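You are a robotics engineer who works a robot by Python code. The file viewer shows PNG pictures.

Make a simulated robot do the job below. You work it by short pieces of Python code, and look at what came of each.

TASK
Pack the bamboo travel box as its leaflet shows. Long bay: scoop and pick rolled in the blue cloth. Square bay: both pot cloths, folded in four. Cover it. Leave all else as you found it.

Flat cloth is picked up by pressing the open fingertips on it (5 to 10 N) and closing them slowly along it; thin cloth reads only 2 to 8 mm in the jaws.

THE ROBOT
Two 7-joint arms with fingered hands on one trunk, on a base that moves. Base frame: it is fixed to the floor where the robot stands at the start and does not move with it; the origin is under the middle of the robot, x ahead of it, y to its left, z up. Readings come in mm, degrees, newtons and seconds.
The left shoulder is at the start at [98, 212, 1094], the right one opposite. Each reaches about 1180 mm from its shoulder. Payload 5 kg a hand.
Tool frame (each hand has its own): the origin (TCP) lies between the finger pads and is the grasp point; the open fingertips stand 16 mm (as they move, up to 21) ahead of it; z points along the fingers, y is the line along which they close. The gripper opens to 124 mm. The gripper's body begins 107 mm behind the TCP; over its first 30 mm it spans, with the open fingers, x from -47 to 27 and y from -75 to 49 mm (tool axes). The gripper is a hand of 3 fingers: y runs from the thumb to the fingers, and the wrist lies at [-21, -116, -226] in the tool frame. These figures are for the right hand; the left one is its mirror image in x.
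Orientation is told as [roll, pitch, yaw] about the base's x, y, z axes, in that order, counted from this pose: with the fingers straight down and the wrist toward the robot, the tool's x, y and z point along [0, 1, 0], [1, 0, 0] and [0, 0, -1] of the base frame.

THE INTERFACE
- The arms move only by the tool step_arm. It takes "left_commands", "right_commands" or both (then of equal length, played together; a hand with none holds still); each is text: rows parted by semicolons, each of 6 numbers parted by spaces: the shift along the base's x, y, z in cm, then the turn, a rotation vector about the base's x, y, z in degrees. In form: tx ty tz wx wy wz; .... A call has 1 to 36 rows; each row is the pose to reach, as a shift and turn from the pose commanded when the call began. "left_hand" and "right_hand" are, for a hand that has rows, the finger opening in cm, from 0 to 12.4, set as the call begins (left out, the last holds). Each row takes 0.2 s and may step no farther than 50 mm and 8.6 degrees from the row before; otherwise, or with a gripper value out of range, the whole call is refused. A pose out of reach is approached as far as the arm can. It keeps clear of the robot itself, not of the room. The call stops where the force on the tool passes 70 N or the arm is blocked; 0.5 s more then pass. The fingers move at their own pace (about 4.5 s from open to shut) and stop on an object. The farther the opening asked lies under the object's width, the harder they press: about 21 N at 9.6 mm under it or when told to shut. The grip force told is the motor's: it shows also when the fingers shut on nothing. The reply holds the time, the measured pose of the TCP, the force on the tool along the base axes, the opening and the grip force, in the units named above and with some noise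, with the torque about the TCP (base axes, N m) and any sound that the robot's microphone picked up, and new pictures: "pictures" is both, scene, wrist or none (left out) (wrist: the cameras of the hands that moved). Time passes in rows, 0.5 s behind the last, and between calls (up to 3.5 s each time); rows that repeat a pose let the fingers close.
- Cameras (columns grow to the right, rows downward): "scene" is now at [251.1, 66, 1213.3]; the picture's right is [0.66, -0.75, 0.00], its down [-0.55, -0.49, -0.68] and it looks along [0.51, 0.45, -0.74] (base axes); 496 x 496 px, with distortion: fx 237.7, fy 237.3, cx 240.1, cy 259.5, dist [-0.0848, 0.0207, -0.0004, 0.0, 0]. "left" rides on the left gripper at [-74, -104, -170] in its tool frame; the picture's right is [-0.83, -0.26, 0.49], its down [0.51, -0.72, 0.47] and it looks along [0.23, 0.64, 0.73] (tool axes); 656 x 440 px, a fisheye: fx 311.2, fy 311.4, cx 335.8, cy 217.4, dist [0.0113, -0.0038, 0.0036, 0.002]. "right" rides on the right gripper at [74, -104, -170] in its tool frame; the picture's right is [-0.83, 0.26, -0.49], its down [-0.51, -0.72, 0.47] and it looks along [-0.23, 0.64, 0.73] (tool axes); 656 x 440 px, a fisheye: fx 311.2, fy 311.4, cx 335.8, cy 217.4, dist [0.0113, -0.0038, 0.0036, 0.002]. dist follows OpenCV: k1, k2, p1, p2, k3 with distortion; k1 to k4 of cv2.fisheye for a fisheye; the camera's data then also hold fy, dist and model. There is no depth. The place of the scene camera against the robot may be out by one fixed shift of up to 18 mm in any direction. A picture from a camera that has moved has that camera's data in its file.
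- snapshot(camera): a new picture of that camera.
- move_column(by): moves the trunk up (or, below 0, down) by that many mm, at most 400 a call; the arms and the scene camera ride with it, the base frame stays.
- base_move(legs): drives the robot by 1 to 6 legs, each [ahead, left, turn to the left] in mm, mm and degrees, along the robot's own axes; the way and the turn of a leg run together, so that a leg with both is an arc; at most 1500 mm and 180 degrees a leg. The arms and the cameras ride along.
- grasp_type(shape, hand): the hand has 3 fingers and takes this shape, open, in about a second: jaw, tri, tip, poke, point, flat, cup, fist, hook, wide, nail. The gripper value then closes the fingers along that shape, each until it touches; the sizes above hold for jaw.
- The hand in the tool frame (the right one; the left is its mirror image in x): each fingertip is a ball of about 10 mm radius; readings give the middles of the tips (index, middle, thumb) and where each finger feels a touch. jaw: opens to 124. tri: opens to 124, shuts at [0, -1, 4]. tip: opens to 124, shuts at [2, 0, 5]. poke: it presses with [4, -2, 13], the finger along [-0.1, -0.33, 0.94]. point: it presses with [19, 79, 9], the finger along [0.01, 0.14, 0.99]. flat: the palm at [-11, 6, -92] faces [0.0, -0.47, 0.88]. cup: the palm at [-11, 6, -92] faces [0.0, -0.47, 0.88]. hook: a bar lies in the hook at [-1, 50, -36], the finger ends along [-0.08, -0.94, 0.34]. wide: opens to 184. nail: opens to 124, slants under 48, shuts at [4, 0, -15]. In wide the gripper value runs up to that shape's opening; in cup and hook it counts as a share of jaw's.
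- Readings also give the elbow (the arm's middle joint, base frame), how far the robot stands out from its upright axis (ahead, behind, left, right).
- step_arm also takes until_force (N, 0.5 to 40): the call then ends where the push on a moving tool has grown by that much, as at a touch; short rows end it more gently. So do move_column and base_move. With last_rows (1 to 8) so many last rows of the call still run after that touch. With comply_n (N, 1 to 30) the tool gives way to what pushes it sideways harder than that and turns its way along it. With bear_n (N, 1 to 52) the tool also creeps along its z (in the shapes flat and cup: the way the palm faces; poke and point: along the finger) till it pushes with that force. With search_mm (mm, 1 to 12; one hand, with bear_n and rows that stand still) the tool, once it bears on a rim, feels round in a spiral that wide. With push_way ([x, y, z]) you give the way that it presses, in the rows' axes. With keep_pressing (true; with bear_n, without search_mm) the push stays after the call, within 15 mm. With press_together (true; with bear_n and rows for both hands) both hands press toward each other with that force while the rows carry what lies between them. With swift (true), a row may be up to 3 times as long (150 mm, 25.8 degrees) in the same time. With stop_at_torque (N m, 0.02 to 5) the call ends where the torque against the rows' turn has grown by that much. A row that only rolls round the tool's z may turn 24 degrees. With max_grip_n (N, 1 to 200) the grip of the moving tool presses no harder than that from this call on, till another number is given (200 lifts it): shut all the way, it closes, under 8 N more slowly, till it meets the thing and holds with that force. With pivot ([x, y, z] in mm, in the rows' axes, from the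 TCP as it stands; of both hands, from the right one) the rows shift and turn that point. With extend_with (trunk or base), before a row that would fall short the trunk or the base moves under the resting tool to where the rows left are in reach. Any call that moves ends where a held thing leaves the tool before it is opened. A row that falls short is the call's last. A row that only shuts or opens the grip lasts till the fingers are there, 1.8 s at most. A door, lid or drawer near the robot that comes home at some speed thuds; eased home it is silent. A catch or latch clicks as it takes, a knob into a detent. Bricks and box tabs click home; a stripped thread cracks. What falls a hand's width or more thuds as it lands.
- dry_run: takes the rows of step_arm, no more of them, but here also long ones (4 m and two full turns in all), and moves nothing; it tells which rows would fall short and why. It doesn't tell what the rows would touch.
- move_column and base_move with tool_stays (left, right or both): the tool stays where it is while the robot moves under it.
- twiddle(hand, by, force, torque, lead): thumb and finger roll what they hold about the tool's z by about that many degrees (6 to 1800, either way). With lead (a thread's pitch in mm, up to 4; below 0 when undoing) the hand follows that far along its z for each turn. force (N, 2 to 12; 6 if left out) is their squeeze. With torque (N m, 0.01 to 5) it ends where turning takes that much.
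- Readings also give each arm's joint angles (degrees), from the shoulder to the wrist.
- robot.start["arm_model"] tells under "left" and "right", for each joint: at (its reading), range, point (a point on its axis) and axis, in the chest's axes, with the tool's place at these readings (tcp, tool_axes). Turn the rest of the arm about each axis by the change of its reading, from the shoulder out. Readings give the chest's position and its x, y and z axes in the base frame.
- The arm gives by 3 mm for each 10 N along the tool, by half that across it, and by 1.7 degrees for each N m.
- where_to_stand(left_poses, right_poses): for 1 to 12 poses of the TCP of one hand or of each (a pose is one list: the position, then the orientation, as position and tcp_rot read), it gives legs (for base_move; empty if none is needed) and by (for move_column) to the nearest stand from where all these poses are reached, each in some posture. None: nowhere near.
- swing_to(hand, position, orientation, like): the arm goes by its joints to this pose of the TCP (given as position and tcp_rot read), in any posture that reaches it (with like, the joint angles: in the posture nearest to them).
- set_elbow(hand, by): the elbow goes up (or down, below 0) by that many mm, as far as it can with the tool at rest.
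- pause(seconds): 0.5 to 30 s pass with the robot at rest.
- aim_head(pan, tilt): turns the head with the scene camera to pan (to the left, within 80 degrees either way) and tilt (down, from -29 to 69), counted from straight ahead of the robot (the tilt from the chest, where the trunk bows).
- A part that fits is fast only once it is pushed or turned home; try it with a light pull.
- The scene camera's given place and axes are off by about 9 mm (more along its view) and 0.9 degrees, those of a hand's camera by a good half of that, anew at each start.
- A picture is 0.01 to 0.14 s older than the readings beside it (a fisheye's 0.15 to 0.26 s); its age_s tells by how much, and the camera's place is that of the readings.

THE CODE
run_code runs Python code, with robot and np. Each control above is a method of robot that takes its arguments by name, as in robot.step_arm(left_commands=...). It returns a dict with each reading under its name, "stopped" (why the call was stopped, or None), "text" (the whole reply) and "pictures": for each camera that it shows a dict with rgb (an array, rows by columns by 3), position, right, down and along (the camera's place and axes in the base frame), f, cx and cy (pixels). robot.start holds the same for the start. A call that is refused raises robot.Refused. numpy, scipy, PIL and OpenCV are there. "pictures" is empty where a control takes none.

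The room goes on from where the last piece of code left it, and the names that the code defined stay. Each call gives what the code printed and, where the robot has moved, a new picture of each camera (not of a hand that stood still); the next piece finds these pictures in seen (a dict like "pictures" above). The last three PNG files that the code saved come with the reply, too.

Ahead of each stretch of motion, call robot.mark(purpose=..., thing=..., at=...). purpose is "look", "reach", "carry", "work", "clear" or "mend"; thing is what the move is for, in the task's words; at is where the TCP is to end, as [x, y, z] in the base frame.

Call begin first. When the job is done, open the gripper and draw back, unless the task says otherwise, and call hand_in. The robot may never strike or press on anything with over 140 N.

Request:
begin()

```text
The code runs in /workdir/runs/start0.
time_s: 0.0
left_position: [498.8, 533.8, 1051.2]
left_tcp_rot: [-0.1, -0.2, 0.1]
left_wrist_force: [0.0, 0.0, 0.0]
left_ft_torque: [0.0, 0.0, 0.0]
left_gripper_width: 123.6
left_gripper_force: 0.1
left_shape: jaw
left_fingertips: [[-9.2, 70.8, 3.8], [15.7, 70.5, 3.9], [-0.8, -71.8, 2.1]]
left_joint angles: [30.1, 69.3, 50.1, 126.1, 80.7, -103.0, 20.1]
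left_elbow: [105.9, 669.2, 948.8]
right_position: [690.0, 67.3, 1089.3]
right_tcp_rot: [-0.3, 0.0, 0.2]
right_wrist_force: [0.0, 0.0, 0.0]
right_ft_torque: [0.0, 0.0, 0.0]
right_gripper_width: 123.8
right_gripper_force: 0.1
right_shape: jaw
right_fingertips: [[8.7, 71.0, 3.5], [-15.2, 72.4, 5.7], [0.4, -71.9, 1.8]]
right_joint angles: [140.4, 25.0, -78.3, 110.3, 71.5, -98.6, 81.4]
right_elbow: [529.1, -382.1, 1213.7]
trunk travel left (down, up): [-283.0, 281.0]
robot x, y, heading: [2.9, 1.6, 0.1]
stands out: [790.0, 300.0, 750.0, 460.0]
chest position: [81.3, 0.2, 1105.5]
chest axes: [[0.8112, -0.0001, -0.5848], [0.0001, 1.0, 0.0], [0.5848, 0.0, 0.8112]]
head pan, tilt: [41.2, 47.4]
at 0 s; pictures: scene, right, left
```

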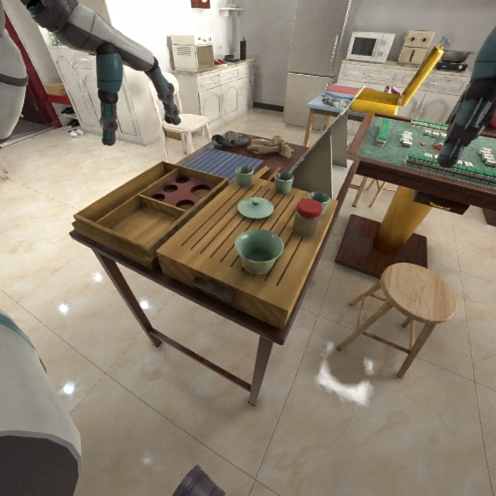

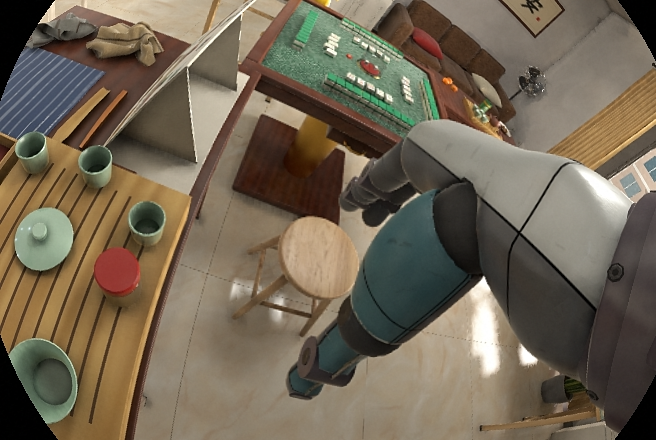

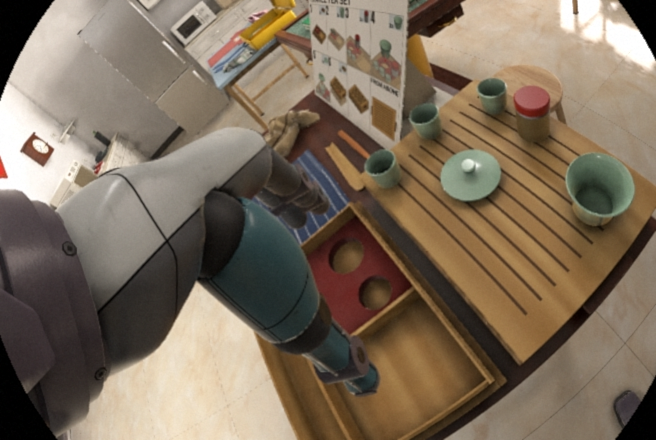

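```python
import cv2, json
from PIL import Image
print(robot.start.keys())
for k,p in robot.start['pictures'].items():
    print(k, {a:(b if a!='rgb' else b.shape) for a,b in p.items()})
def save(p,name,box=None,s=3):
    im = p['rgb'] if isinstance(p,dict) else p
    if box: im = im[box[1]:box[3],box[0]:box[2]]
    im = cv2.resize(im,None,fx=s,fy=s,interpolation=cv2.INTER_CUBIC)
    Image.fromarray(im).save(name)
P=robot.start['pictures']
save(P['scene'],'a.png',(50,90,390,350),4)
save(P['left'],'b.png',(240,0,480,200),5)
save(P['right'],'c.png',(0,0,280,240),4)
print(robot.start['arm_model'])
```

```text
dict_keys(['stopped', 'text', 'time_s', 'left_position', 'left_tcp_rot', 'left_wrist_force', 'left_ft_torque', 'left_gripper_width', 'left_gripper_force', 'left_shape', 'left_fingertips', 'left_joint angles', 'left_elbow', 'right_position', 'right_tcp_rot', 'right_wrist_force', 'right_ft_torque', 'right_gripper_width', 'right_gripper_force', 'right_shape', 'right_fingertips', 'right_joint angles', 'right_elbow', 'trunk travel left (down, up)', 'robot x, y, heading', 'stands out', 'chest position', 'chest axes', 'head pan, tilt', 'pictures', 'arm_model'])
scene {'position': array([ 251.1,   66. , 1213.3]), 'right': array([ 0.6592, -0.7519,  0.    ]), 'down': array([-0.5536, -0.4854, -0.6767]), 'along': array([ 0.5088,  0.4461, -0.7363]), 'f': 237.7, 'cx': 240.1, 'cy': 259.5, 'fy': 237.3, 'dist': array([-0.0848,  0.0207, -0.0004,  0.    ,  0.    ]), 'model': 'radial', 'age_s': 0.042, 'rgb': (496, 496, 3)}
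right {'position': array([ 585.7,  141.2, 1259.1]), 'right': array([ 0.2649, -0.8266,  0.4966]), 'down': array([-0.7211, -0.5117, -0.4672]), 'along': array([ 0.6403, -0.2344, -0.7315]), 'f': 311.2, 'cx': 335.8, 'cy': 217.4, 'fy': 311.4, 'dist': array([ 0.0113, -0.0038,  0.0036,  0.002 ]), 'model': 'fisheye', 'age_s': 0.216, 'rgb': (440, 656, 3)}
left {'position': array([ 394.5,  460.3, 1222.5]), 'right': array([-0.2593, -0.8318, -0.4909]), 'down': array([-0.721 ,  0.5049, -0.4746]), 'along': array([ 0.6426,  0.2309, -0.7306]), 'f': 311.2, 'cx': 335.8, 'cy': 217.4, 'fy': 311.4, 'dist': array([ 0.0113, -0.0038,  0.0036,  0.002 ]), 'model': 'fisheye', 'age_s': 0.244, 'rgb': (440, 656, 3)}
{'left': {'at': [30.1, 69.3, 50.13, 126.11, 80.74, -103.03, 20.09], 'range': [[-66.0, 170.0], [-23.0, 147.0], [-147.0, 147.0], [2.0, 144.0], [-164.0, 164.0], [-115.0, 115.0], [-172.0, 172.0]], 'point': [[20.0, 127.9, 0.0], [20.0, 211.7, 0.0], [45.4, 346.0, -43.9], [111.8, 669.0, -112.4], [128.5, 654.9, 31.7], [144.3, 555.2, 314.5], [196.9, 555.2, 298.5]], 'axis': [[0.0, -1.0, 0.0], [0.8651, 0.0, 0.5015], [-0.1773, -0.9355, 0.3057], [0.9648, -0.2265, -0.1338], [-0.0526, 0.3321, -0.9418], [-0.0992, -0.9402, -0.326], [-0.9563, -0.0005, 0.2925]], 'slides': [False, False, False, False, False, False, False], 'tcp': [370.5, 533.9, 200.2], 'tool_axes': [[-0.0014, 1.0, -0.0027], [0.8091, 0.0027, 0.5876], [0.5876, -0.0013, -0.8091]]}, 'right': {'at': [140.36, 25.04, -78.27, 110.25, 71.53, -98.57, 81.4], 'range': [[-66.0, 170.0], [-23.0, 147.0], [-147.0, 147.0], [2.0, 144.0], [-164.0, 164.0], [-115.0, 115.0], [-172.0, 172.0]], 'point': [[20.0, -128.0, 0.0], [20.0, -211.7, 0.0], [102.9, -272.5, 100.1], [300.4, -382.4, 349.9], [307.2, -247.3, 404.4], [277.5, 46.6, 458.3], [330.0, 46.5, 442.0]], 'axis':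 [[0.0, -1.0, 0.0], [0.7701, 0.0, -0.6379], [0.578, -0.4233, 0.6977], [-0.8089, -0.1842, 0.5583], [-0.0989, 0.9787, 0.1797], [0.2934, -0.1438, 0.9451], [0.955, -0.0013, -0.2967]], 'slides': [False, False, False, False, False, False, False], 'tcp': [503.2, 67.3, 342.8], 'tool_axes': [[-0.0004, 1.0, -0.0059], [0.8117, 0.0038, 0.5841], [0.5841, -0.0045, -0.8117]]}}
at 0 s; pictures: a.png, b.png, c.png
```

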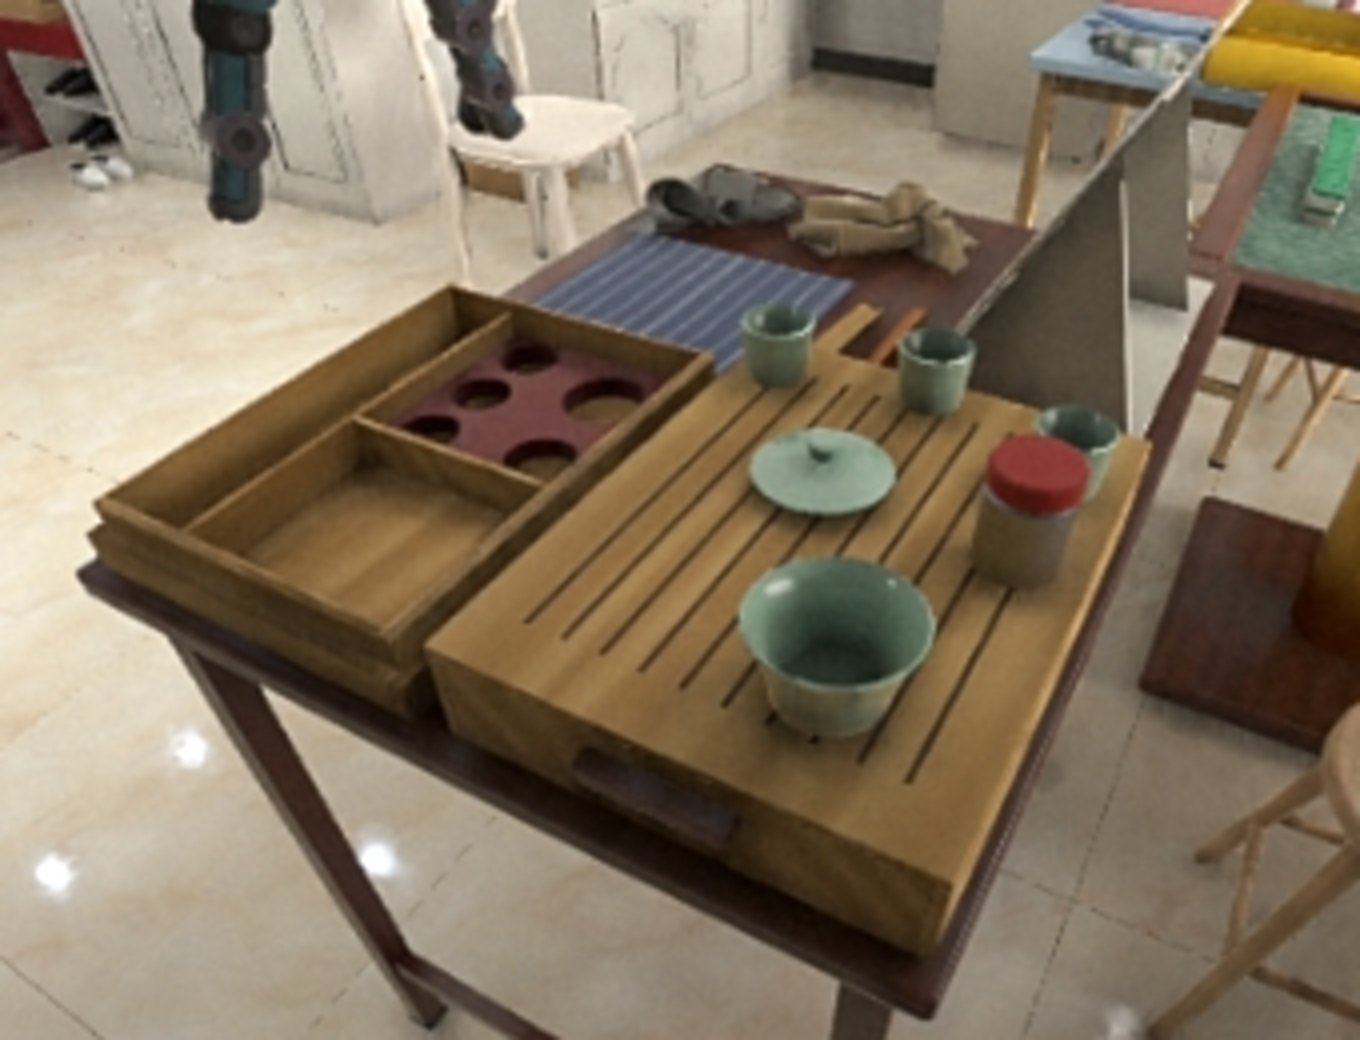

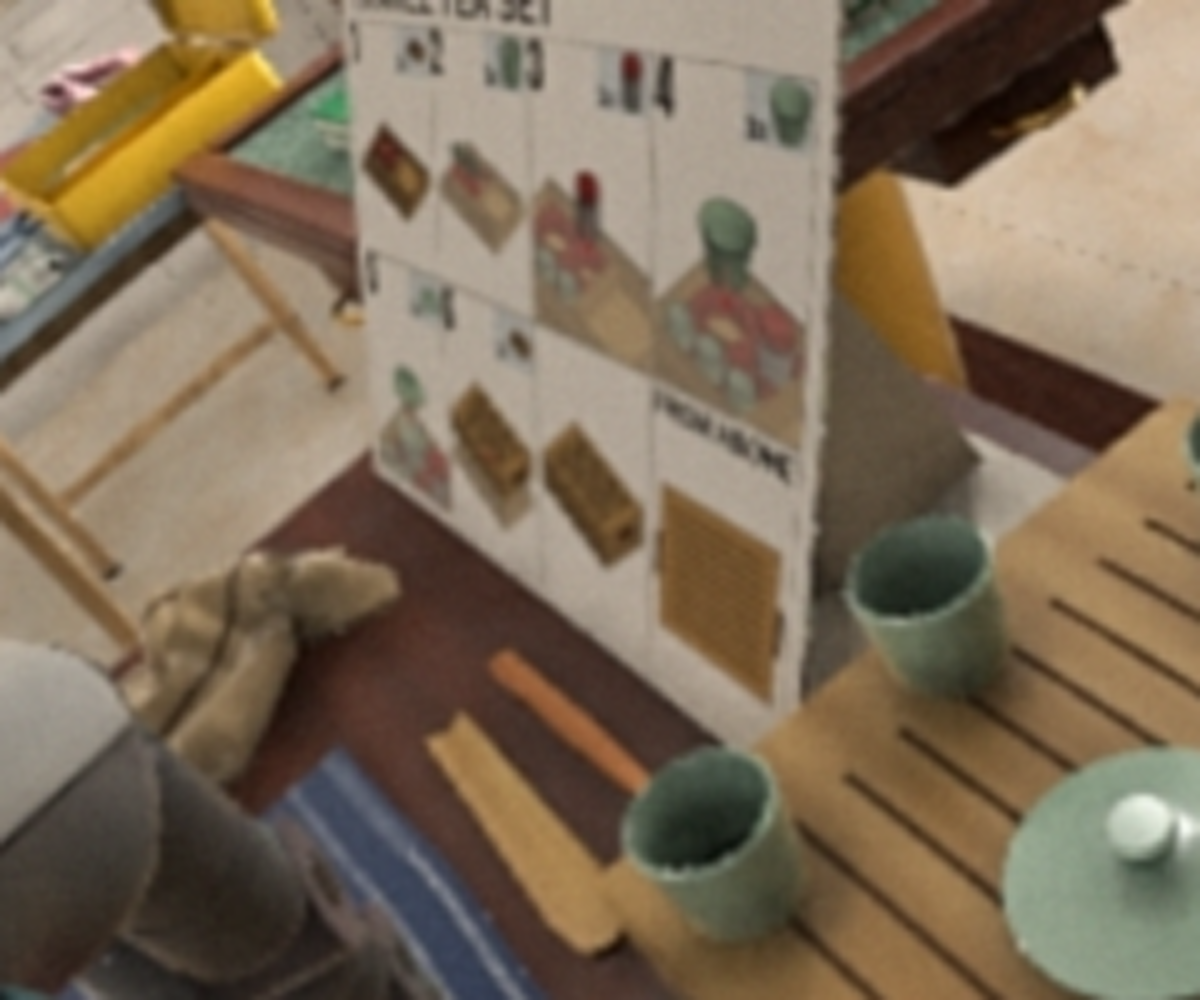

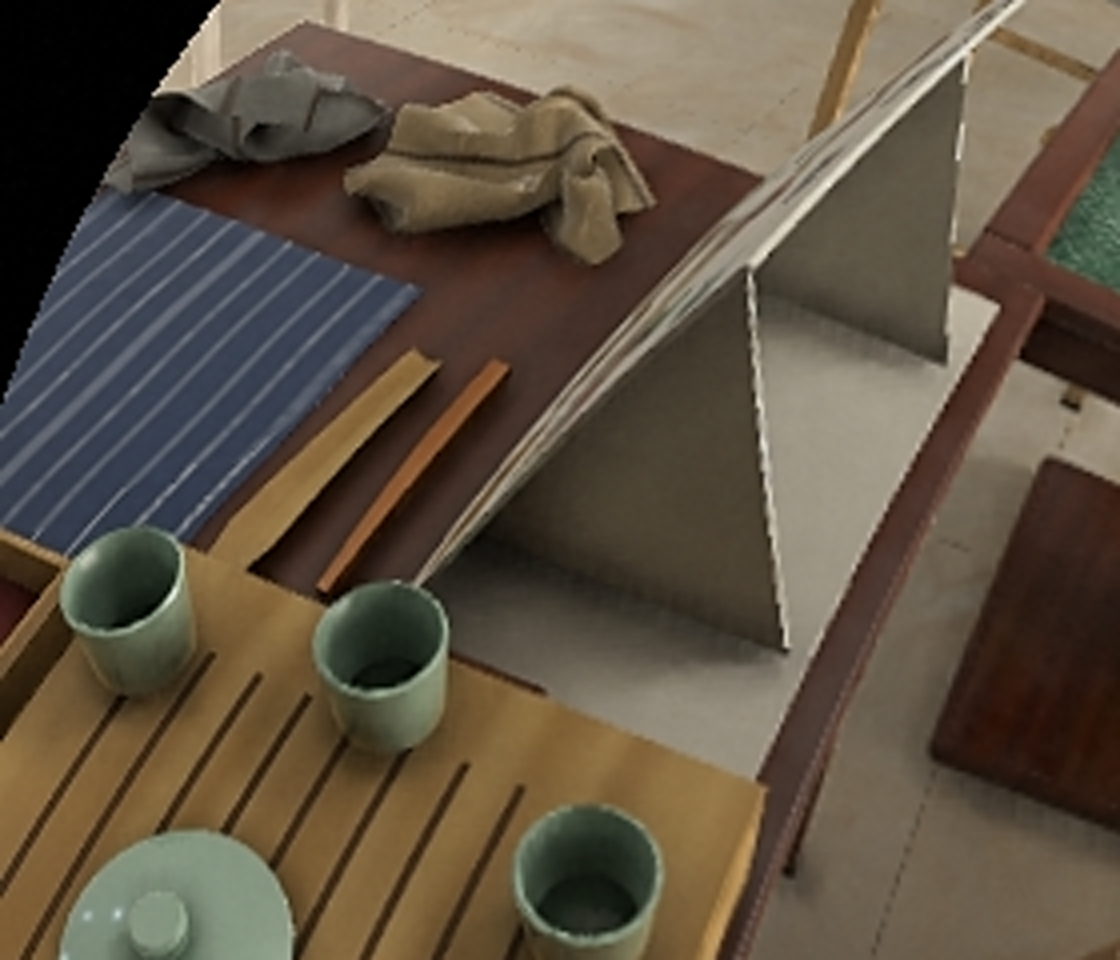

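```python
def ray(p,uv):
    uv=np.array(uv,float).reshape(-1,1,2)
    K=np.array([[p['f'],0,p['cx']],[0,p['fy'],p['cy']],[0,0,1]])
    if p['model']=='fisheye':
        xd=(uv[:,0,0]-p['cx'])/p['f']; yd=(uv[:,0,1]-p['cy'])/p['fy']
        td=np.hypot(xd,yd); t=td.copy(); k=p['dist']
        for _ in range(20):
            t=td/(1+k[0]*t**2+k[1]*t**4+k[2]*t**6+k[3]*t**8)
        s=np.sin(t)/np.maximum(td,1e-9)
        d=np.stack([xd*s,yd*s,np.cos(t)],1)
    else:
        n=cv2.undistortPointsIter(uv,K,np.array(p['dist'],float),None,None,(3,100,1e-9))[:,0,:]
        d=np.c_[n,np.ones(len(n))]
    R=np.stack([p['right'],p['down'],p['along']],1)
    d=d@R.T
    d/=np.linalg.norm(d,axis=1,keepdims=True)
    return d[0] if len(d)==1 else d
def proj(p,X):
    X=np.array(X,float); sh=X.shape[:-1]; X=X.reshape(-1,3)
    R=np.stack([p['right'],p['down'],p['along']],1)
    c=(X-p['position'])@R
    k=p['dist']
    if p['model']=='fisheye':
        r=np.hypot(c[:,0],c[:,1]); t=np.arctan2(r,c[:,2])
        td=t*(1+k[0]*t**2+k[1]*t**4+k[2]*t**6+k[3]*t**8)
        s=td/np.maximum(r,1e-9)
        u=p['cx']+p['f']*c[:,0]*s; v=p['cy']+p['fy']*c[:,1]*s
    else:
        z=np.maximum(c[:,2],1e-3)
        x=c[:,0]/z;y=c[:,1]/z;r2=x*x+y*y
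        f=1+k[0]*r2+k[1]*r2**2+k[4]*r2**3
        xd=x*f+2*k[2]*x*y+k[3]*(r2+2*x*x); yd=y*f+k[2]*(r2+2*y*y)+2*k[3]*x*y
        u=p['cx']+p['f']*xd; v=p['cy']+p['fy']*yd
    return np.stack([u,v],1).reshape(sh+(2,))
def onz(p,uv,z):
    d=ray(p,uv); o=np.array(p['position'])
    if d.ndim==1: return o+d*(z-o[2])/d[2]
    return o+d*((z-o[2])/d[:,2])[:,None]
def tri(*obs):
    A=np.zeros((3,3));b=np.zeros(3)
    for p,uv in obs:
        d=ray(p,uv);M=np.eye(3)-np.outer(d,d);A+=M;b+=M@p['position']
    X=np.linalg.solve(A,b)
    e=[np.linalg.norm(np.cross(X-p['position'],ray(p,uv))) for p,uv in obs]
    return X.round(1),np.round(e,1)
np.set_printoptions(suppress=True,precision=1,linewidth=160)
S,L,R_=P['scene'],P['left'],P['right']
print('lid knob',tri((S,(255,202)),(L,(468,165.5)),(R_,(39.5,230.5))))
print('caddy top',tri((S,(309.5,206)),(L,(532,98)),(R_,(117,269))))
print('cup1',tri((S,(244.5,170)),(L,(380,162)),(R_,(31,145))))
print('cup2',tri((S,(284,177)),(L,(424,114)),(R_,(95,159))))
print('cup3',tri((S,(319,197)),(L,(491,88)),(R_,(147,218))))
print('pick end',tri((S,(279,168)),(L,(340,132)),(R_,(124.5,91.5))))
print('blue corner',tri((S,(263,161)),(L,(307,150)),(R_,(104.5,72))))
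print('tray corner',tri((S,(337,200)),(R_,(191,197))))
print('tray corner',tri((S,(156.5,251.5)),(L,(521,361))))
print('box corner',tri((S,(227.5,178.5)),(L,(352,203))))
print('box corner',tri((S,(147,251)),(L,(494,380))))
```

```text
lid knob (array([647.5, 366.9, 883.5]), array([2. , 1.5, 1.8]))
caddy top (array([661.4, 237.5, 921.7]), array([5.9, 2.8, 3.8]))
cup1 (array([724.6, 467.2, 901.4]), array([2.4, 1.8, 2.5]))
cup2 (array([767.4, 367.6, 899.7]), array([4. , 2.1, 2.6]))
cup3 (array([742.6, 252.2, 898.2]), array([6.2, 3.2, 4.1]))
pick end (array([979.7, 512.6, 800.3]), array([1.2, 2.5, 3.4]))
blue corner (array([1004.9,  605.5,  790.8]), array([0.6, 3. , 3.6]))
tray corner (array([816.4, 227. , 868.5]), array([3.3, 3.3]))
tray corner (array([403.1, 436.1, 850.8]), array([3.1, 3.1]))
box corner (array([736.7, 544.7, 844.6]), array([0.9, 0.9]))
box corner (array([398. , 472.6, 832.4]), array([4., 4.]))
at 0 s; pictures: none, as the robot has not moved
```

```python
def topview(p,z,x0,x1,y0,y1,s=1.0,grid=50,name=None):
    # picture: up=+x, left=+y
    xs=np.arange(x1,x0,-1/s); ys=np.arange(y1,y0,-1/s)
    X,Y=np.meshgrid(xs,ys,indexing='ij')
    uv=proj(p,np.stack([X,Y,np.full_like(X,z)],-1)).astype(np.float32)
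    im=cv2.remap(p['rgb'],uv[...,0],uv[...,1],cv2.INTER_CUBIC)
    im=im.copy()
    if grid:
        ov=im.copy()
        for x in range(int(np.ceil(x0/grid)*grid),int(x1),grid):
            r=int((x1-x)*s); cv2.line(ov,(0,r),(im.shape[1],r),(255,255,0),1); cv2.putText(im,str(x),(2,r-2),0,0.4,(255,255,255),1);cv2.putText(ov,str(x),(2,r-2),0,0.4,(255,255,255),1)
        for y in range(int(np.ceil(y0/grid)*grid),int(y1),grid):
            c=int((y1-y)*s); cv2.line(ov,(c,0),(c,im.shape[0]),(255,255,0),1); cv2.putText(im,str(y),(c+2,12),0,0.4,(255,255,255),1);cv2.putText(ov,str(y),(c+2,12),0,0.4,(255,255,255),1)
        im=cv2.addWeighted(im,0.75,ov,0.25,0)
    if name: Image.fromarray(im).save(name)
    return im
topview(S,790,250,1400,50,1100,1,name='a.png')
topview(R_,790,250,1400,50,1100,1,name='b.png')
topview(L,790,250,1400,50,1100,1,name='c.png');
```

```text
at 0 s; pictures: a.png, b.png, c.png
```

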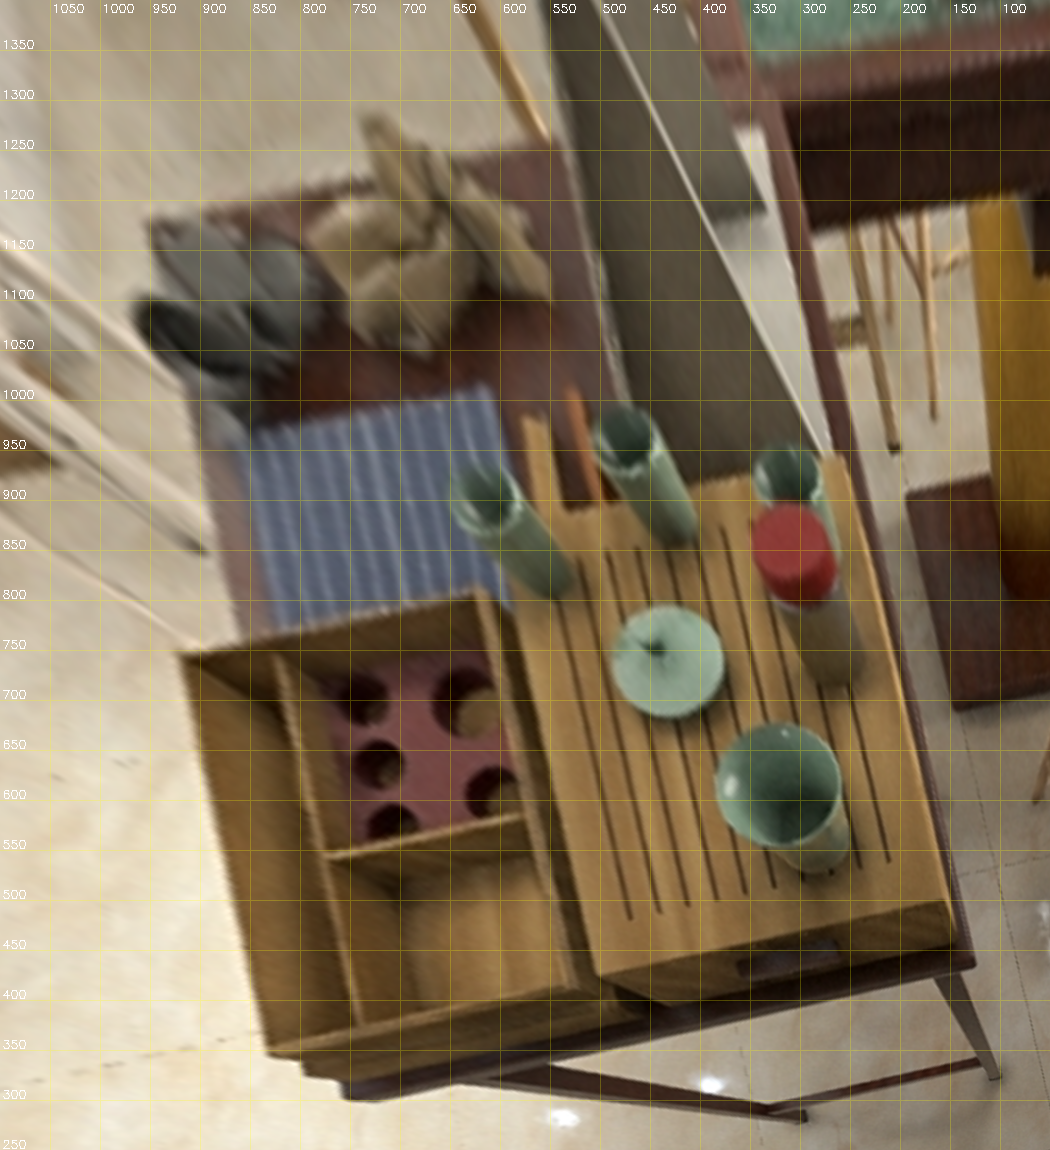

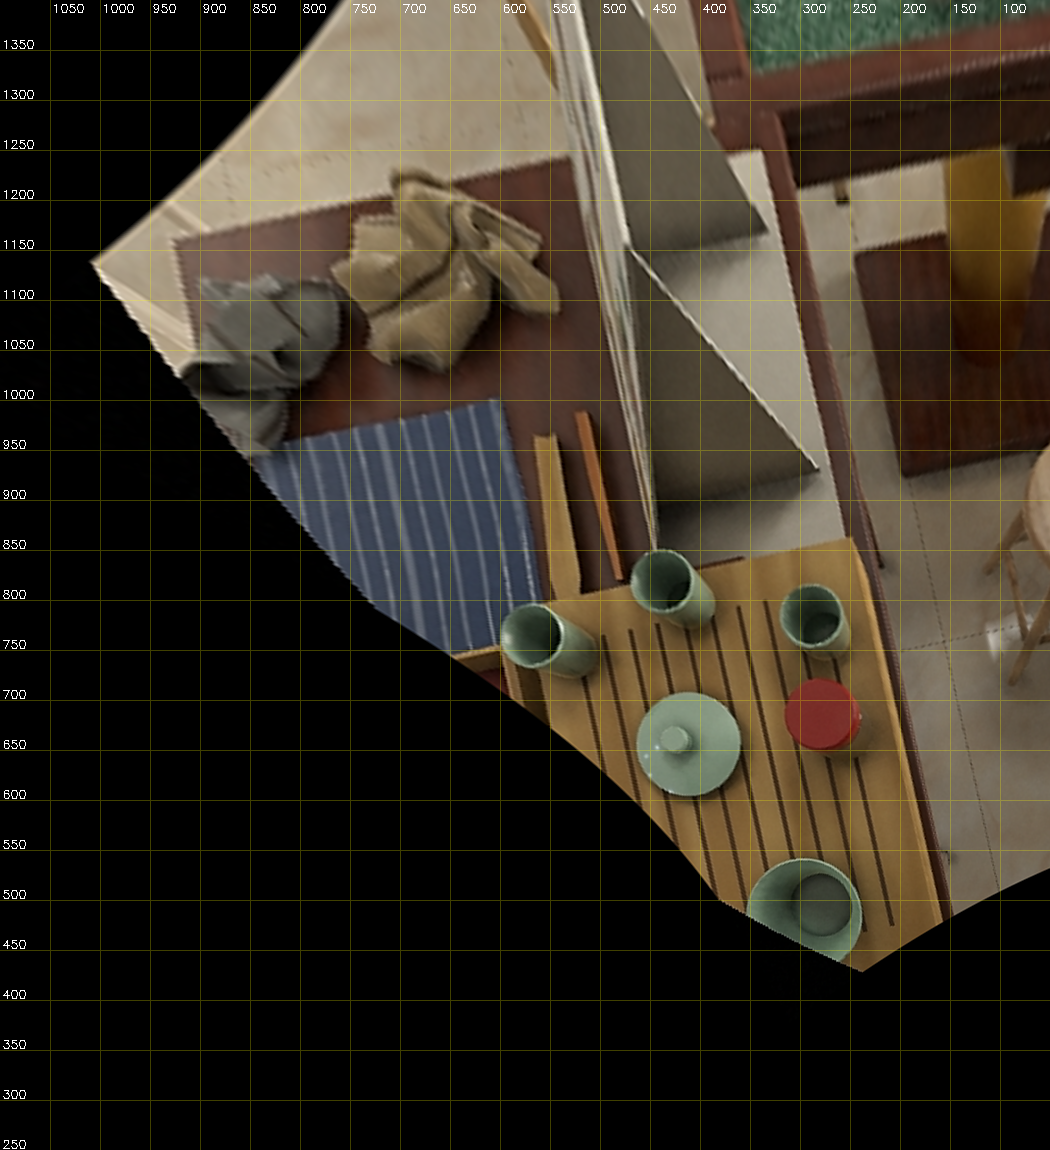

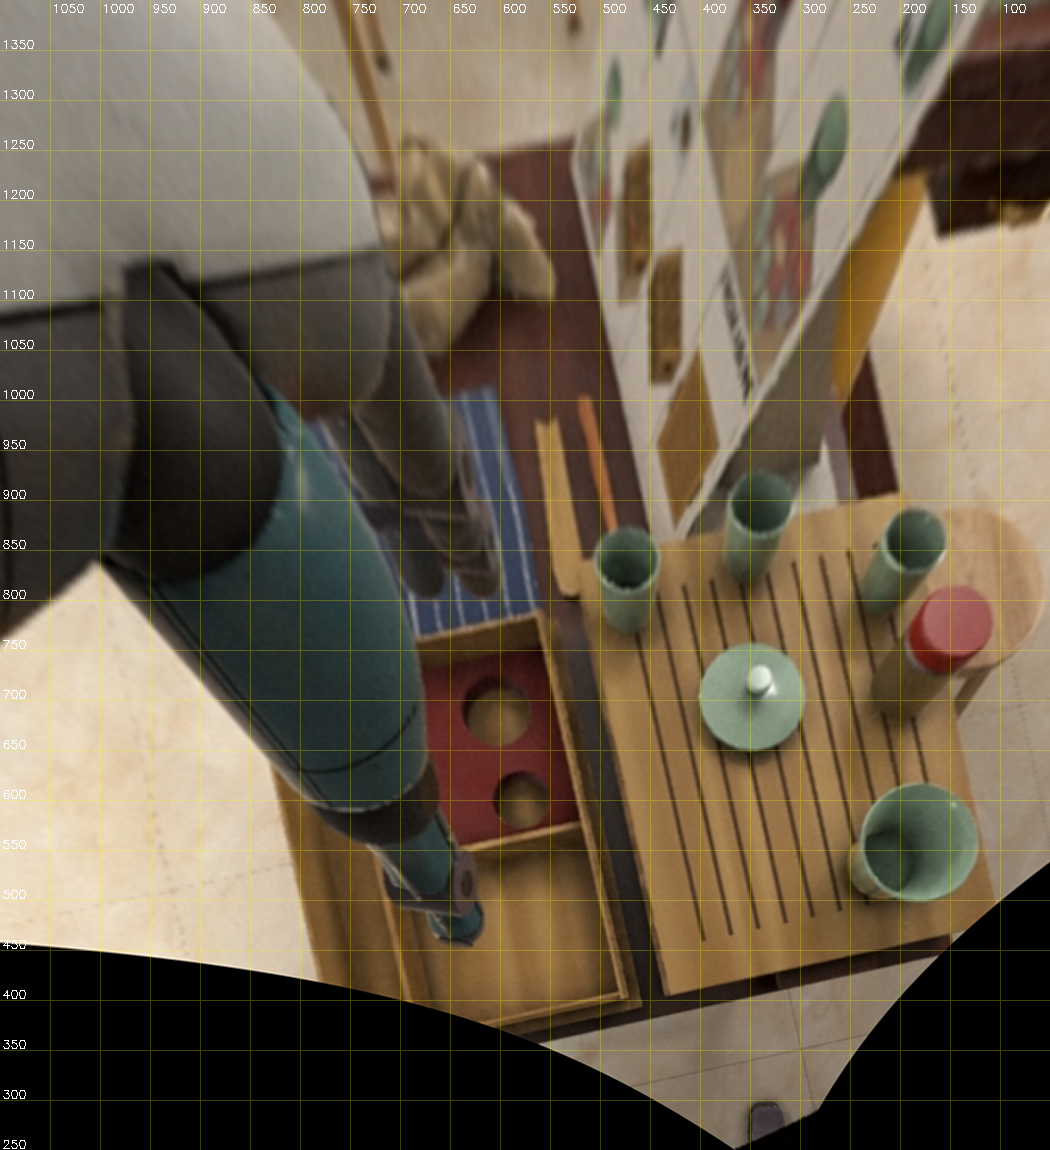

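```python
topview(S,0,-800,2600,-600,3000,0.3,grid=200,name='a.png')
topview(L,0,-800,2600,-600,3000,0.3,grid=200,name='b.png');
save(S,'c.png',None,2)
```

```text
at 0 s; pictures: a.png, b.png, c.png
```

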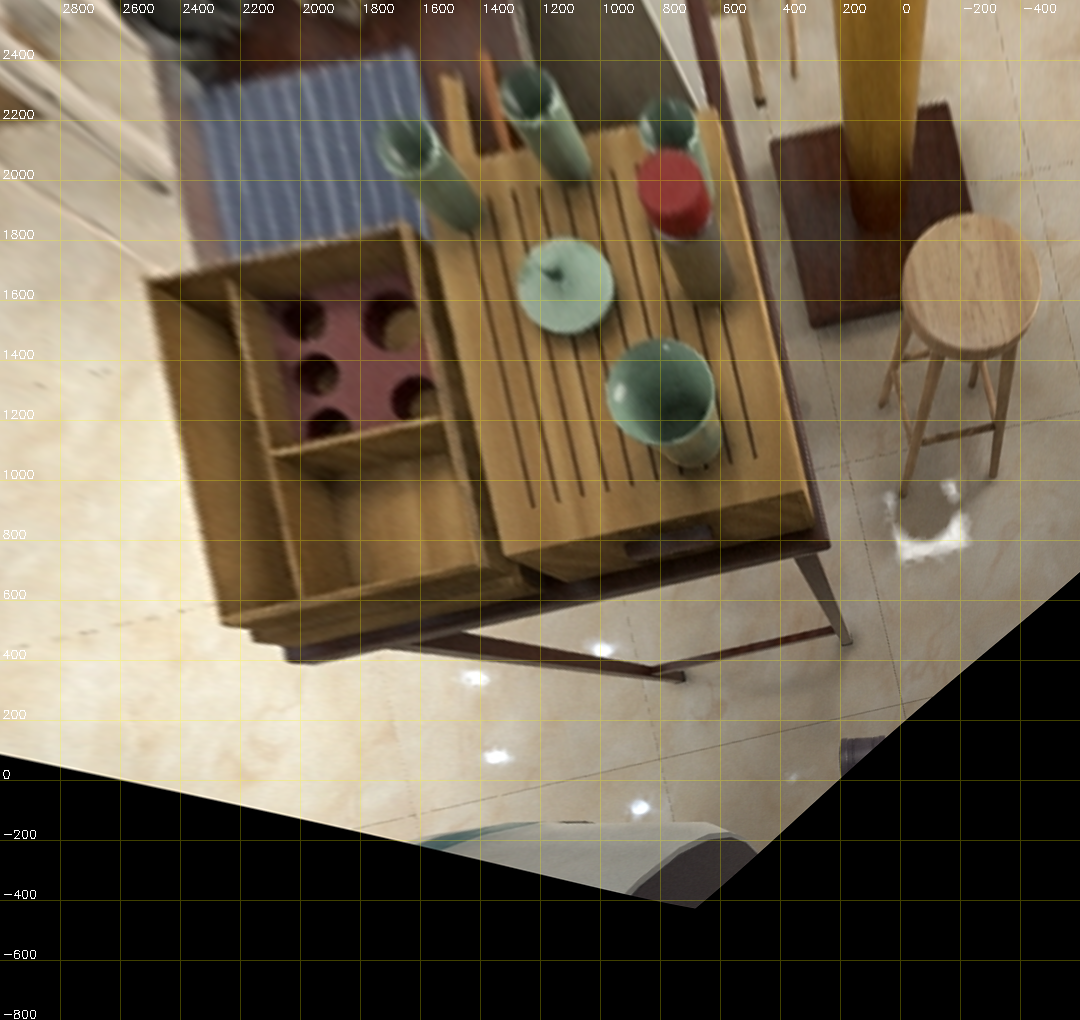

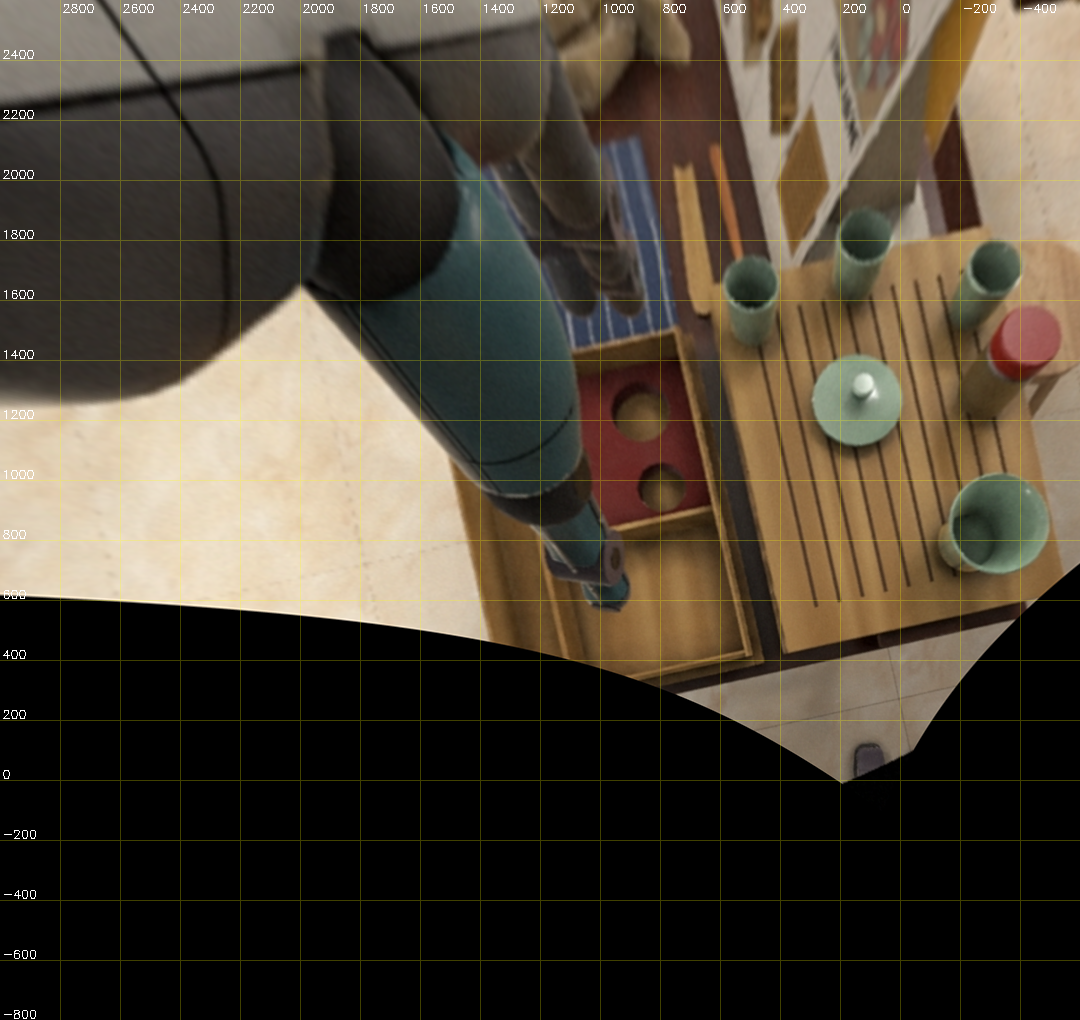

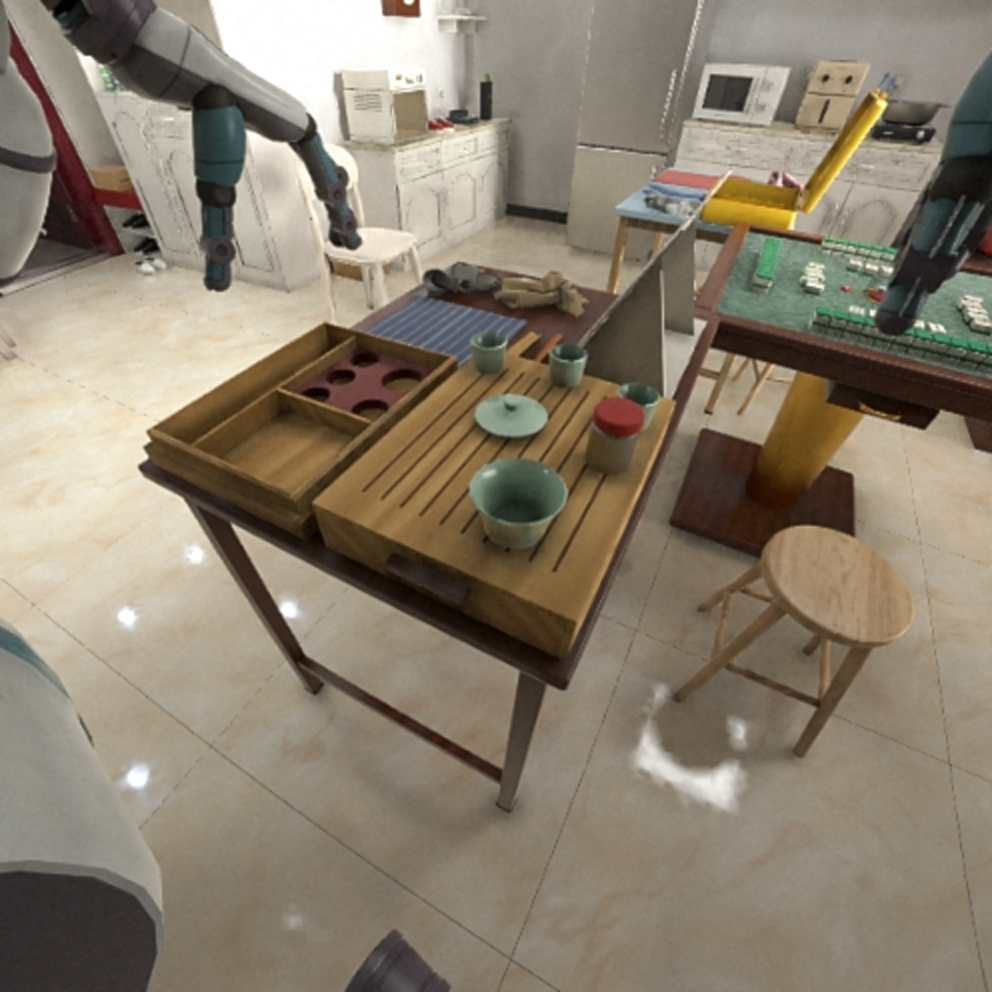

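```python
robot.mark(purpose="look",thing="way to the table's long side",at=[498.8,533.8,1051.2])
r=robot.aim_head(pan=80,tilt=35)
print(r['text'])
S2=r['pictures']['scene']
topview(S2,0,-1400,2000,-600,3000,0.3,grid=200,name='a.png')
save(S2,'c.png',None,2)
```

```text
time_s: 1.4
left_position: [498.8, 533.8, 1051.2]
left_tcp_rot: [-0.1, -0.2, 0.1]
left_wrist_force: [0.1, -0.1, -0.1]
left_ft_torque: [0.01, 0.0, 0.01]
left_gripper_width: 123.6
left_gripper_force: 0.1
left_shape: jaw
left_fingertips: [[-9.2, 70.8, 3.8], [15.7, 70.5, 3.9], [-0.8, -71.8, 2.1]]
left_joint angles: [30.1, 69.3, 50.1, 126.1, 80.7, -103.0, 20.1]
left_elbow: [105.9, 669.2, 948.8]
right_position: [690.0, 67.3, 1089.3]
right_tcp_rot: [-0.3, 0.0, 0.2]
right_wrist_force: [0.0, 0.1, 0.0]
right_ft_torque: [-0.02, 0.0, -0.01]
right_gripper_width: 123.8
right_gripper_force: 0.0
right_shape: jaw
right_fingertips: [[8.7, 71.0, 3.5], [-15.2, 72.4, 5.7], [0.4, -71.9, 1.8]]
right_joint angles: [140.4, 25.0, -78.3, 110.3, 71.5, -98.6, 81.4]
right_elbow: [529.1, -382.1, 1213.7]
trunk travel left (down, up): [-283.0, 281.0]
robot x, y, heading: [2.9, 1.6, 0.1]
stands out: [790.0, 300.0, 750.0, 460.0]
chest position: [81.3, 0.2, 1105.5]
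chest axes: [[0.8112, -0.0001, -0.5848], [0.0001, 1.0, 0.0], [0.5848, 0.0, 0.8112]]
head pan, tilt: [80.0, 34.9]
at 1 s; pictures: scene, a.png, c.png
```

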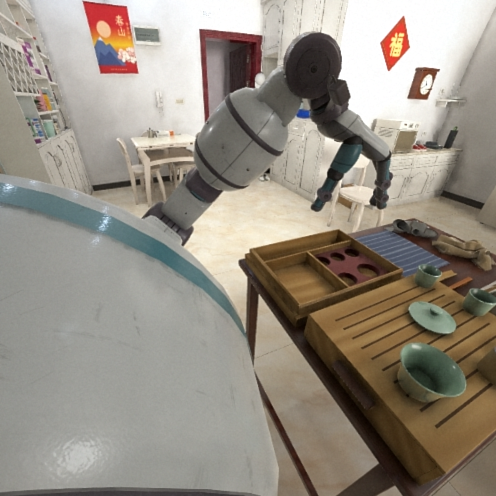

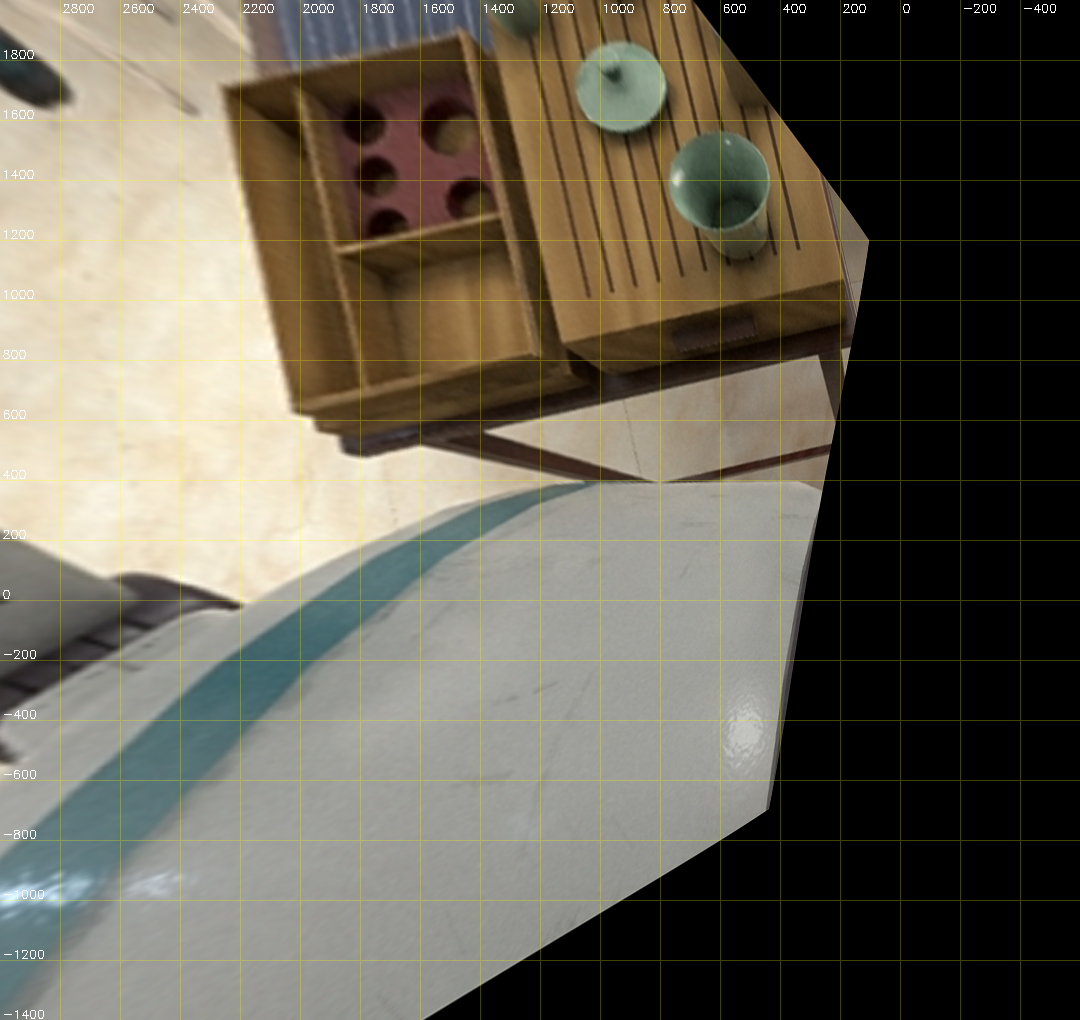

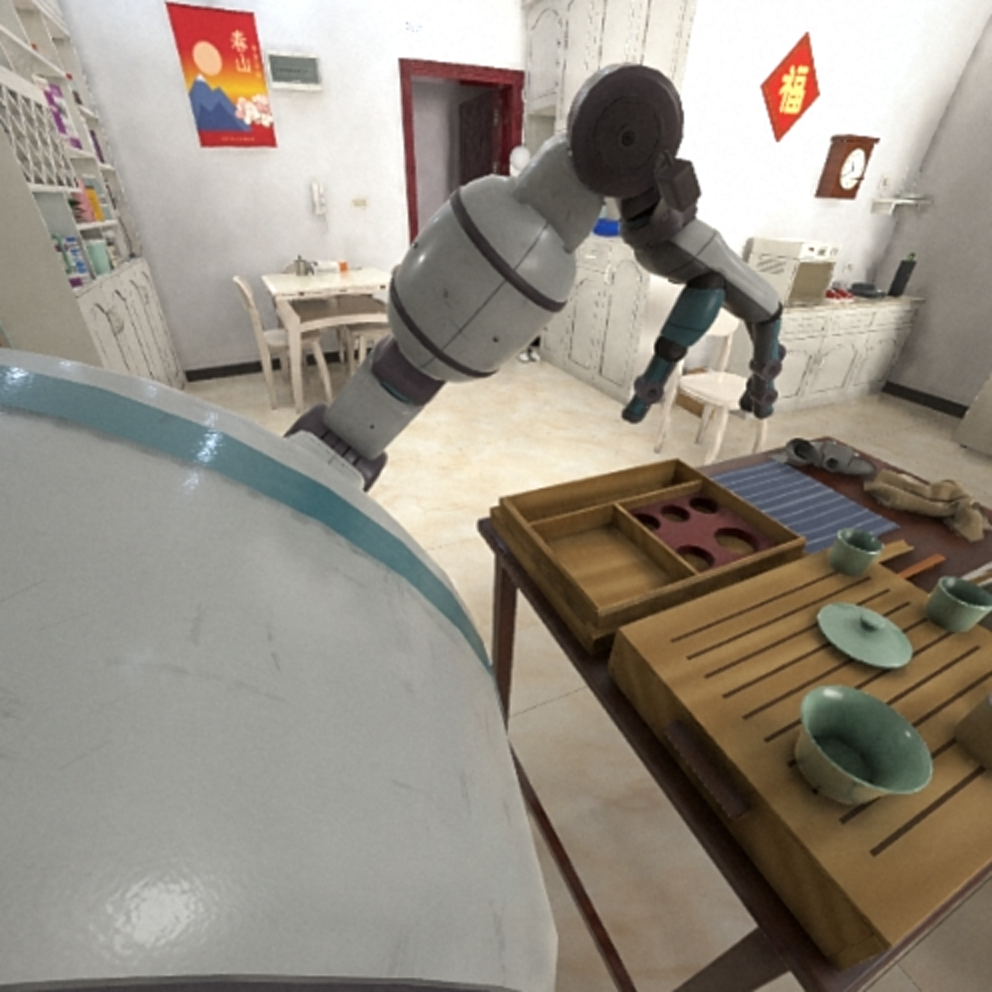

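```python
for n,uv in dict(cab=(92,194),wall=(110,188),chairleg=(137,204),table=(149,205),wchair=(328,228),wchair2=(353,246)).items():
    print(n,onz(S2,uv,0))
for uv in [(37,147),(72,129)]:
    print(ray(S2,uv)*100, onz(S2,uv,900))
from scipy.spatial.transform import Rotation as Rot
R0=np.array([[0,1,0],[1,0,0],[0,0,-1]],float).T
def Rm(rpy): return Rot.from_euler('xyz',rpy,degrees=True).as_matrix()@R0
def rpy(Rt): return Rot.from_matrix(Rt@R0.T).as_euler('xyz',degrees=True)
AM=robot.start['arm_model']
def fk(side,q,chest_p,chest_R):
    m=AM[side]; T=np.eye(4); pts=[]
    for i in range(7):
        a=np.array(m['axis'][i]); p=np.array(m['point'][i])
        pts.append((T@np.r_[p,1])[:3])
        Rr=Rot.from_rotvec(a*np.radians(q[i]-m['at'][i])).as_matrix()
        Ti=np.eye(4);Ti[:3,:3]=Rr;Ti[:3,3]=p-Rr@p
        T=T@Ti
    tcp=(T@np.r_[m['tcp'],1])[:3]; Rt=T[:3,:3]@np.array(m['tool_axes']).T
    return chest_p+chest_R@tcp, chest_R@Rt, np.array([chest_p+chest_R@p for p in pts])
cp=np.array(r['chest position']); cR=np.array(r['chest axes']).T
for s in ('left','right'):
    t,Rt,pts=fk(s,r[s+'_joint angles'],cp,cR); print(t,rpy(Rt)); print(pts)
th=np.radians(11.8)
U=np.array([np.cos(th),np.sin(th),0]); V=np.array([-np.sin(th),np.cos(th),0])
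print(robot.where_to_stand(left_poses=[[1000,750,800,0,0,-78],[720,470,880,0,0,-78]],right_poses=[[480,270,900,0,0,-78],[740,250,880,0,0,-78]])['text'])
```

```text
cab [-1509.1  4073.3     0. ]
wall [-1293.2  4321.9     0. ]
chairleg [-686.6 3454.9    0. ]
table [-509.5 3378.8    0. ]
wchair [1600.9 2299.     0. ]
wchair2 [1669.1 1891.     0. ]
[-48.9  86.5 -10.8] [-1334.7  2818.5   900. ]
[-39.   91.8  -6.8] [-1746.1  4679.8   900. ]
[ 499.2  534.1 1051.1] [-0.1 -0.2  0.2]
[[  97.5  128.1 1093.8]
 [  97.5  211.9 1093.8]
 [  92.5  346.2 1043.3]
 [ 106.3  669.2  948.9]
 [ 204.2  655.1 1056. ]
 [ 382.5  555.4 1276.1]
 [ 415.8  555.4 1232.4]]
[ 689.6   67.7 1089.4] [-0.3 -0.   0.3]
[[  97.5 -127.8 1093.8]
 [  97.5 -211.5 1093.8]
 [ 223.3 -272.2 1126.6]
 [ 529.6 -381.9 1214. ]
 [ 566.8 -246.7 1254.1]
 [ 573.8   47.2 1314.9]
 [ 606.9   47.1 1271. ]]
legs: [[150.0, 300.0, 0.0], [0.0, 0.0, -15.0]]
by: 0.0
at 1 s; pictures: scene
```

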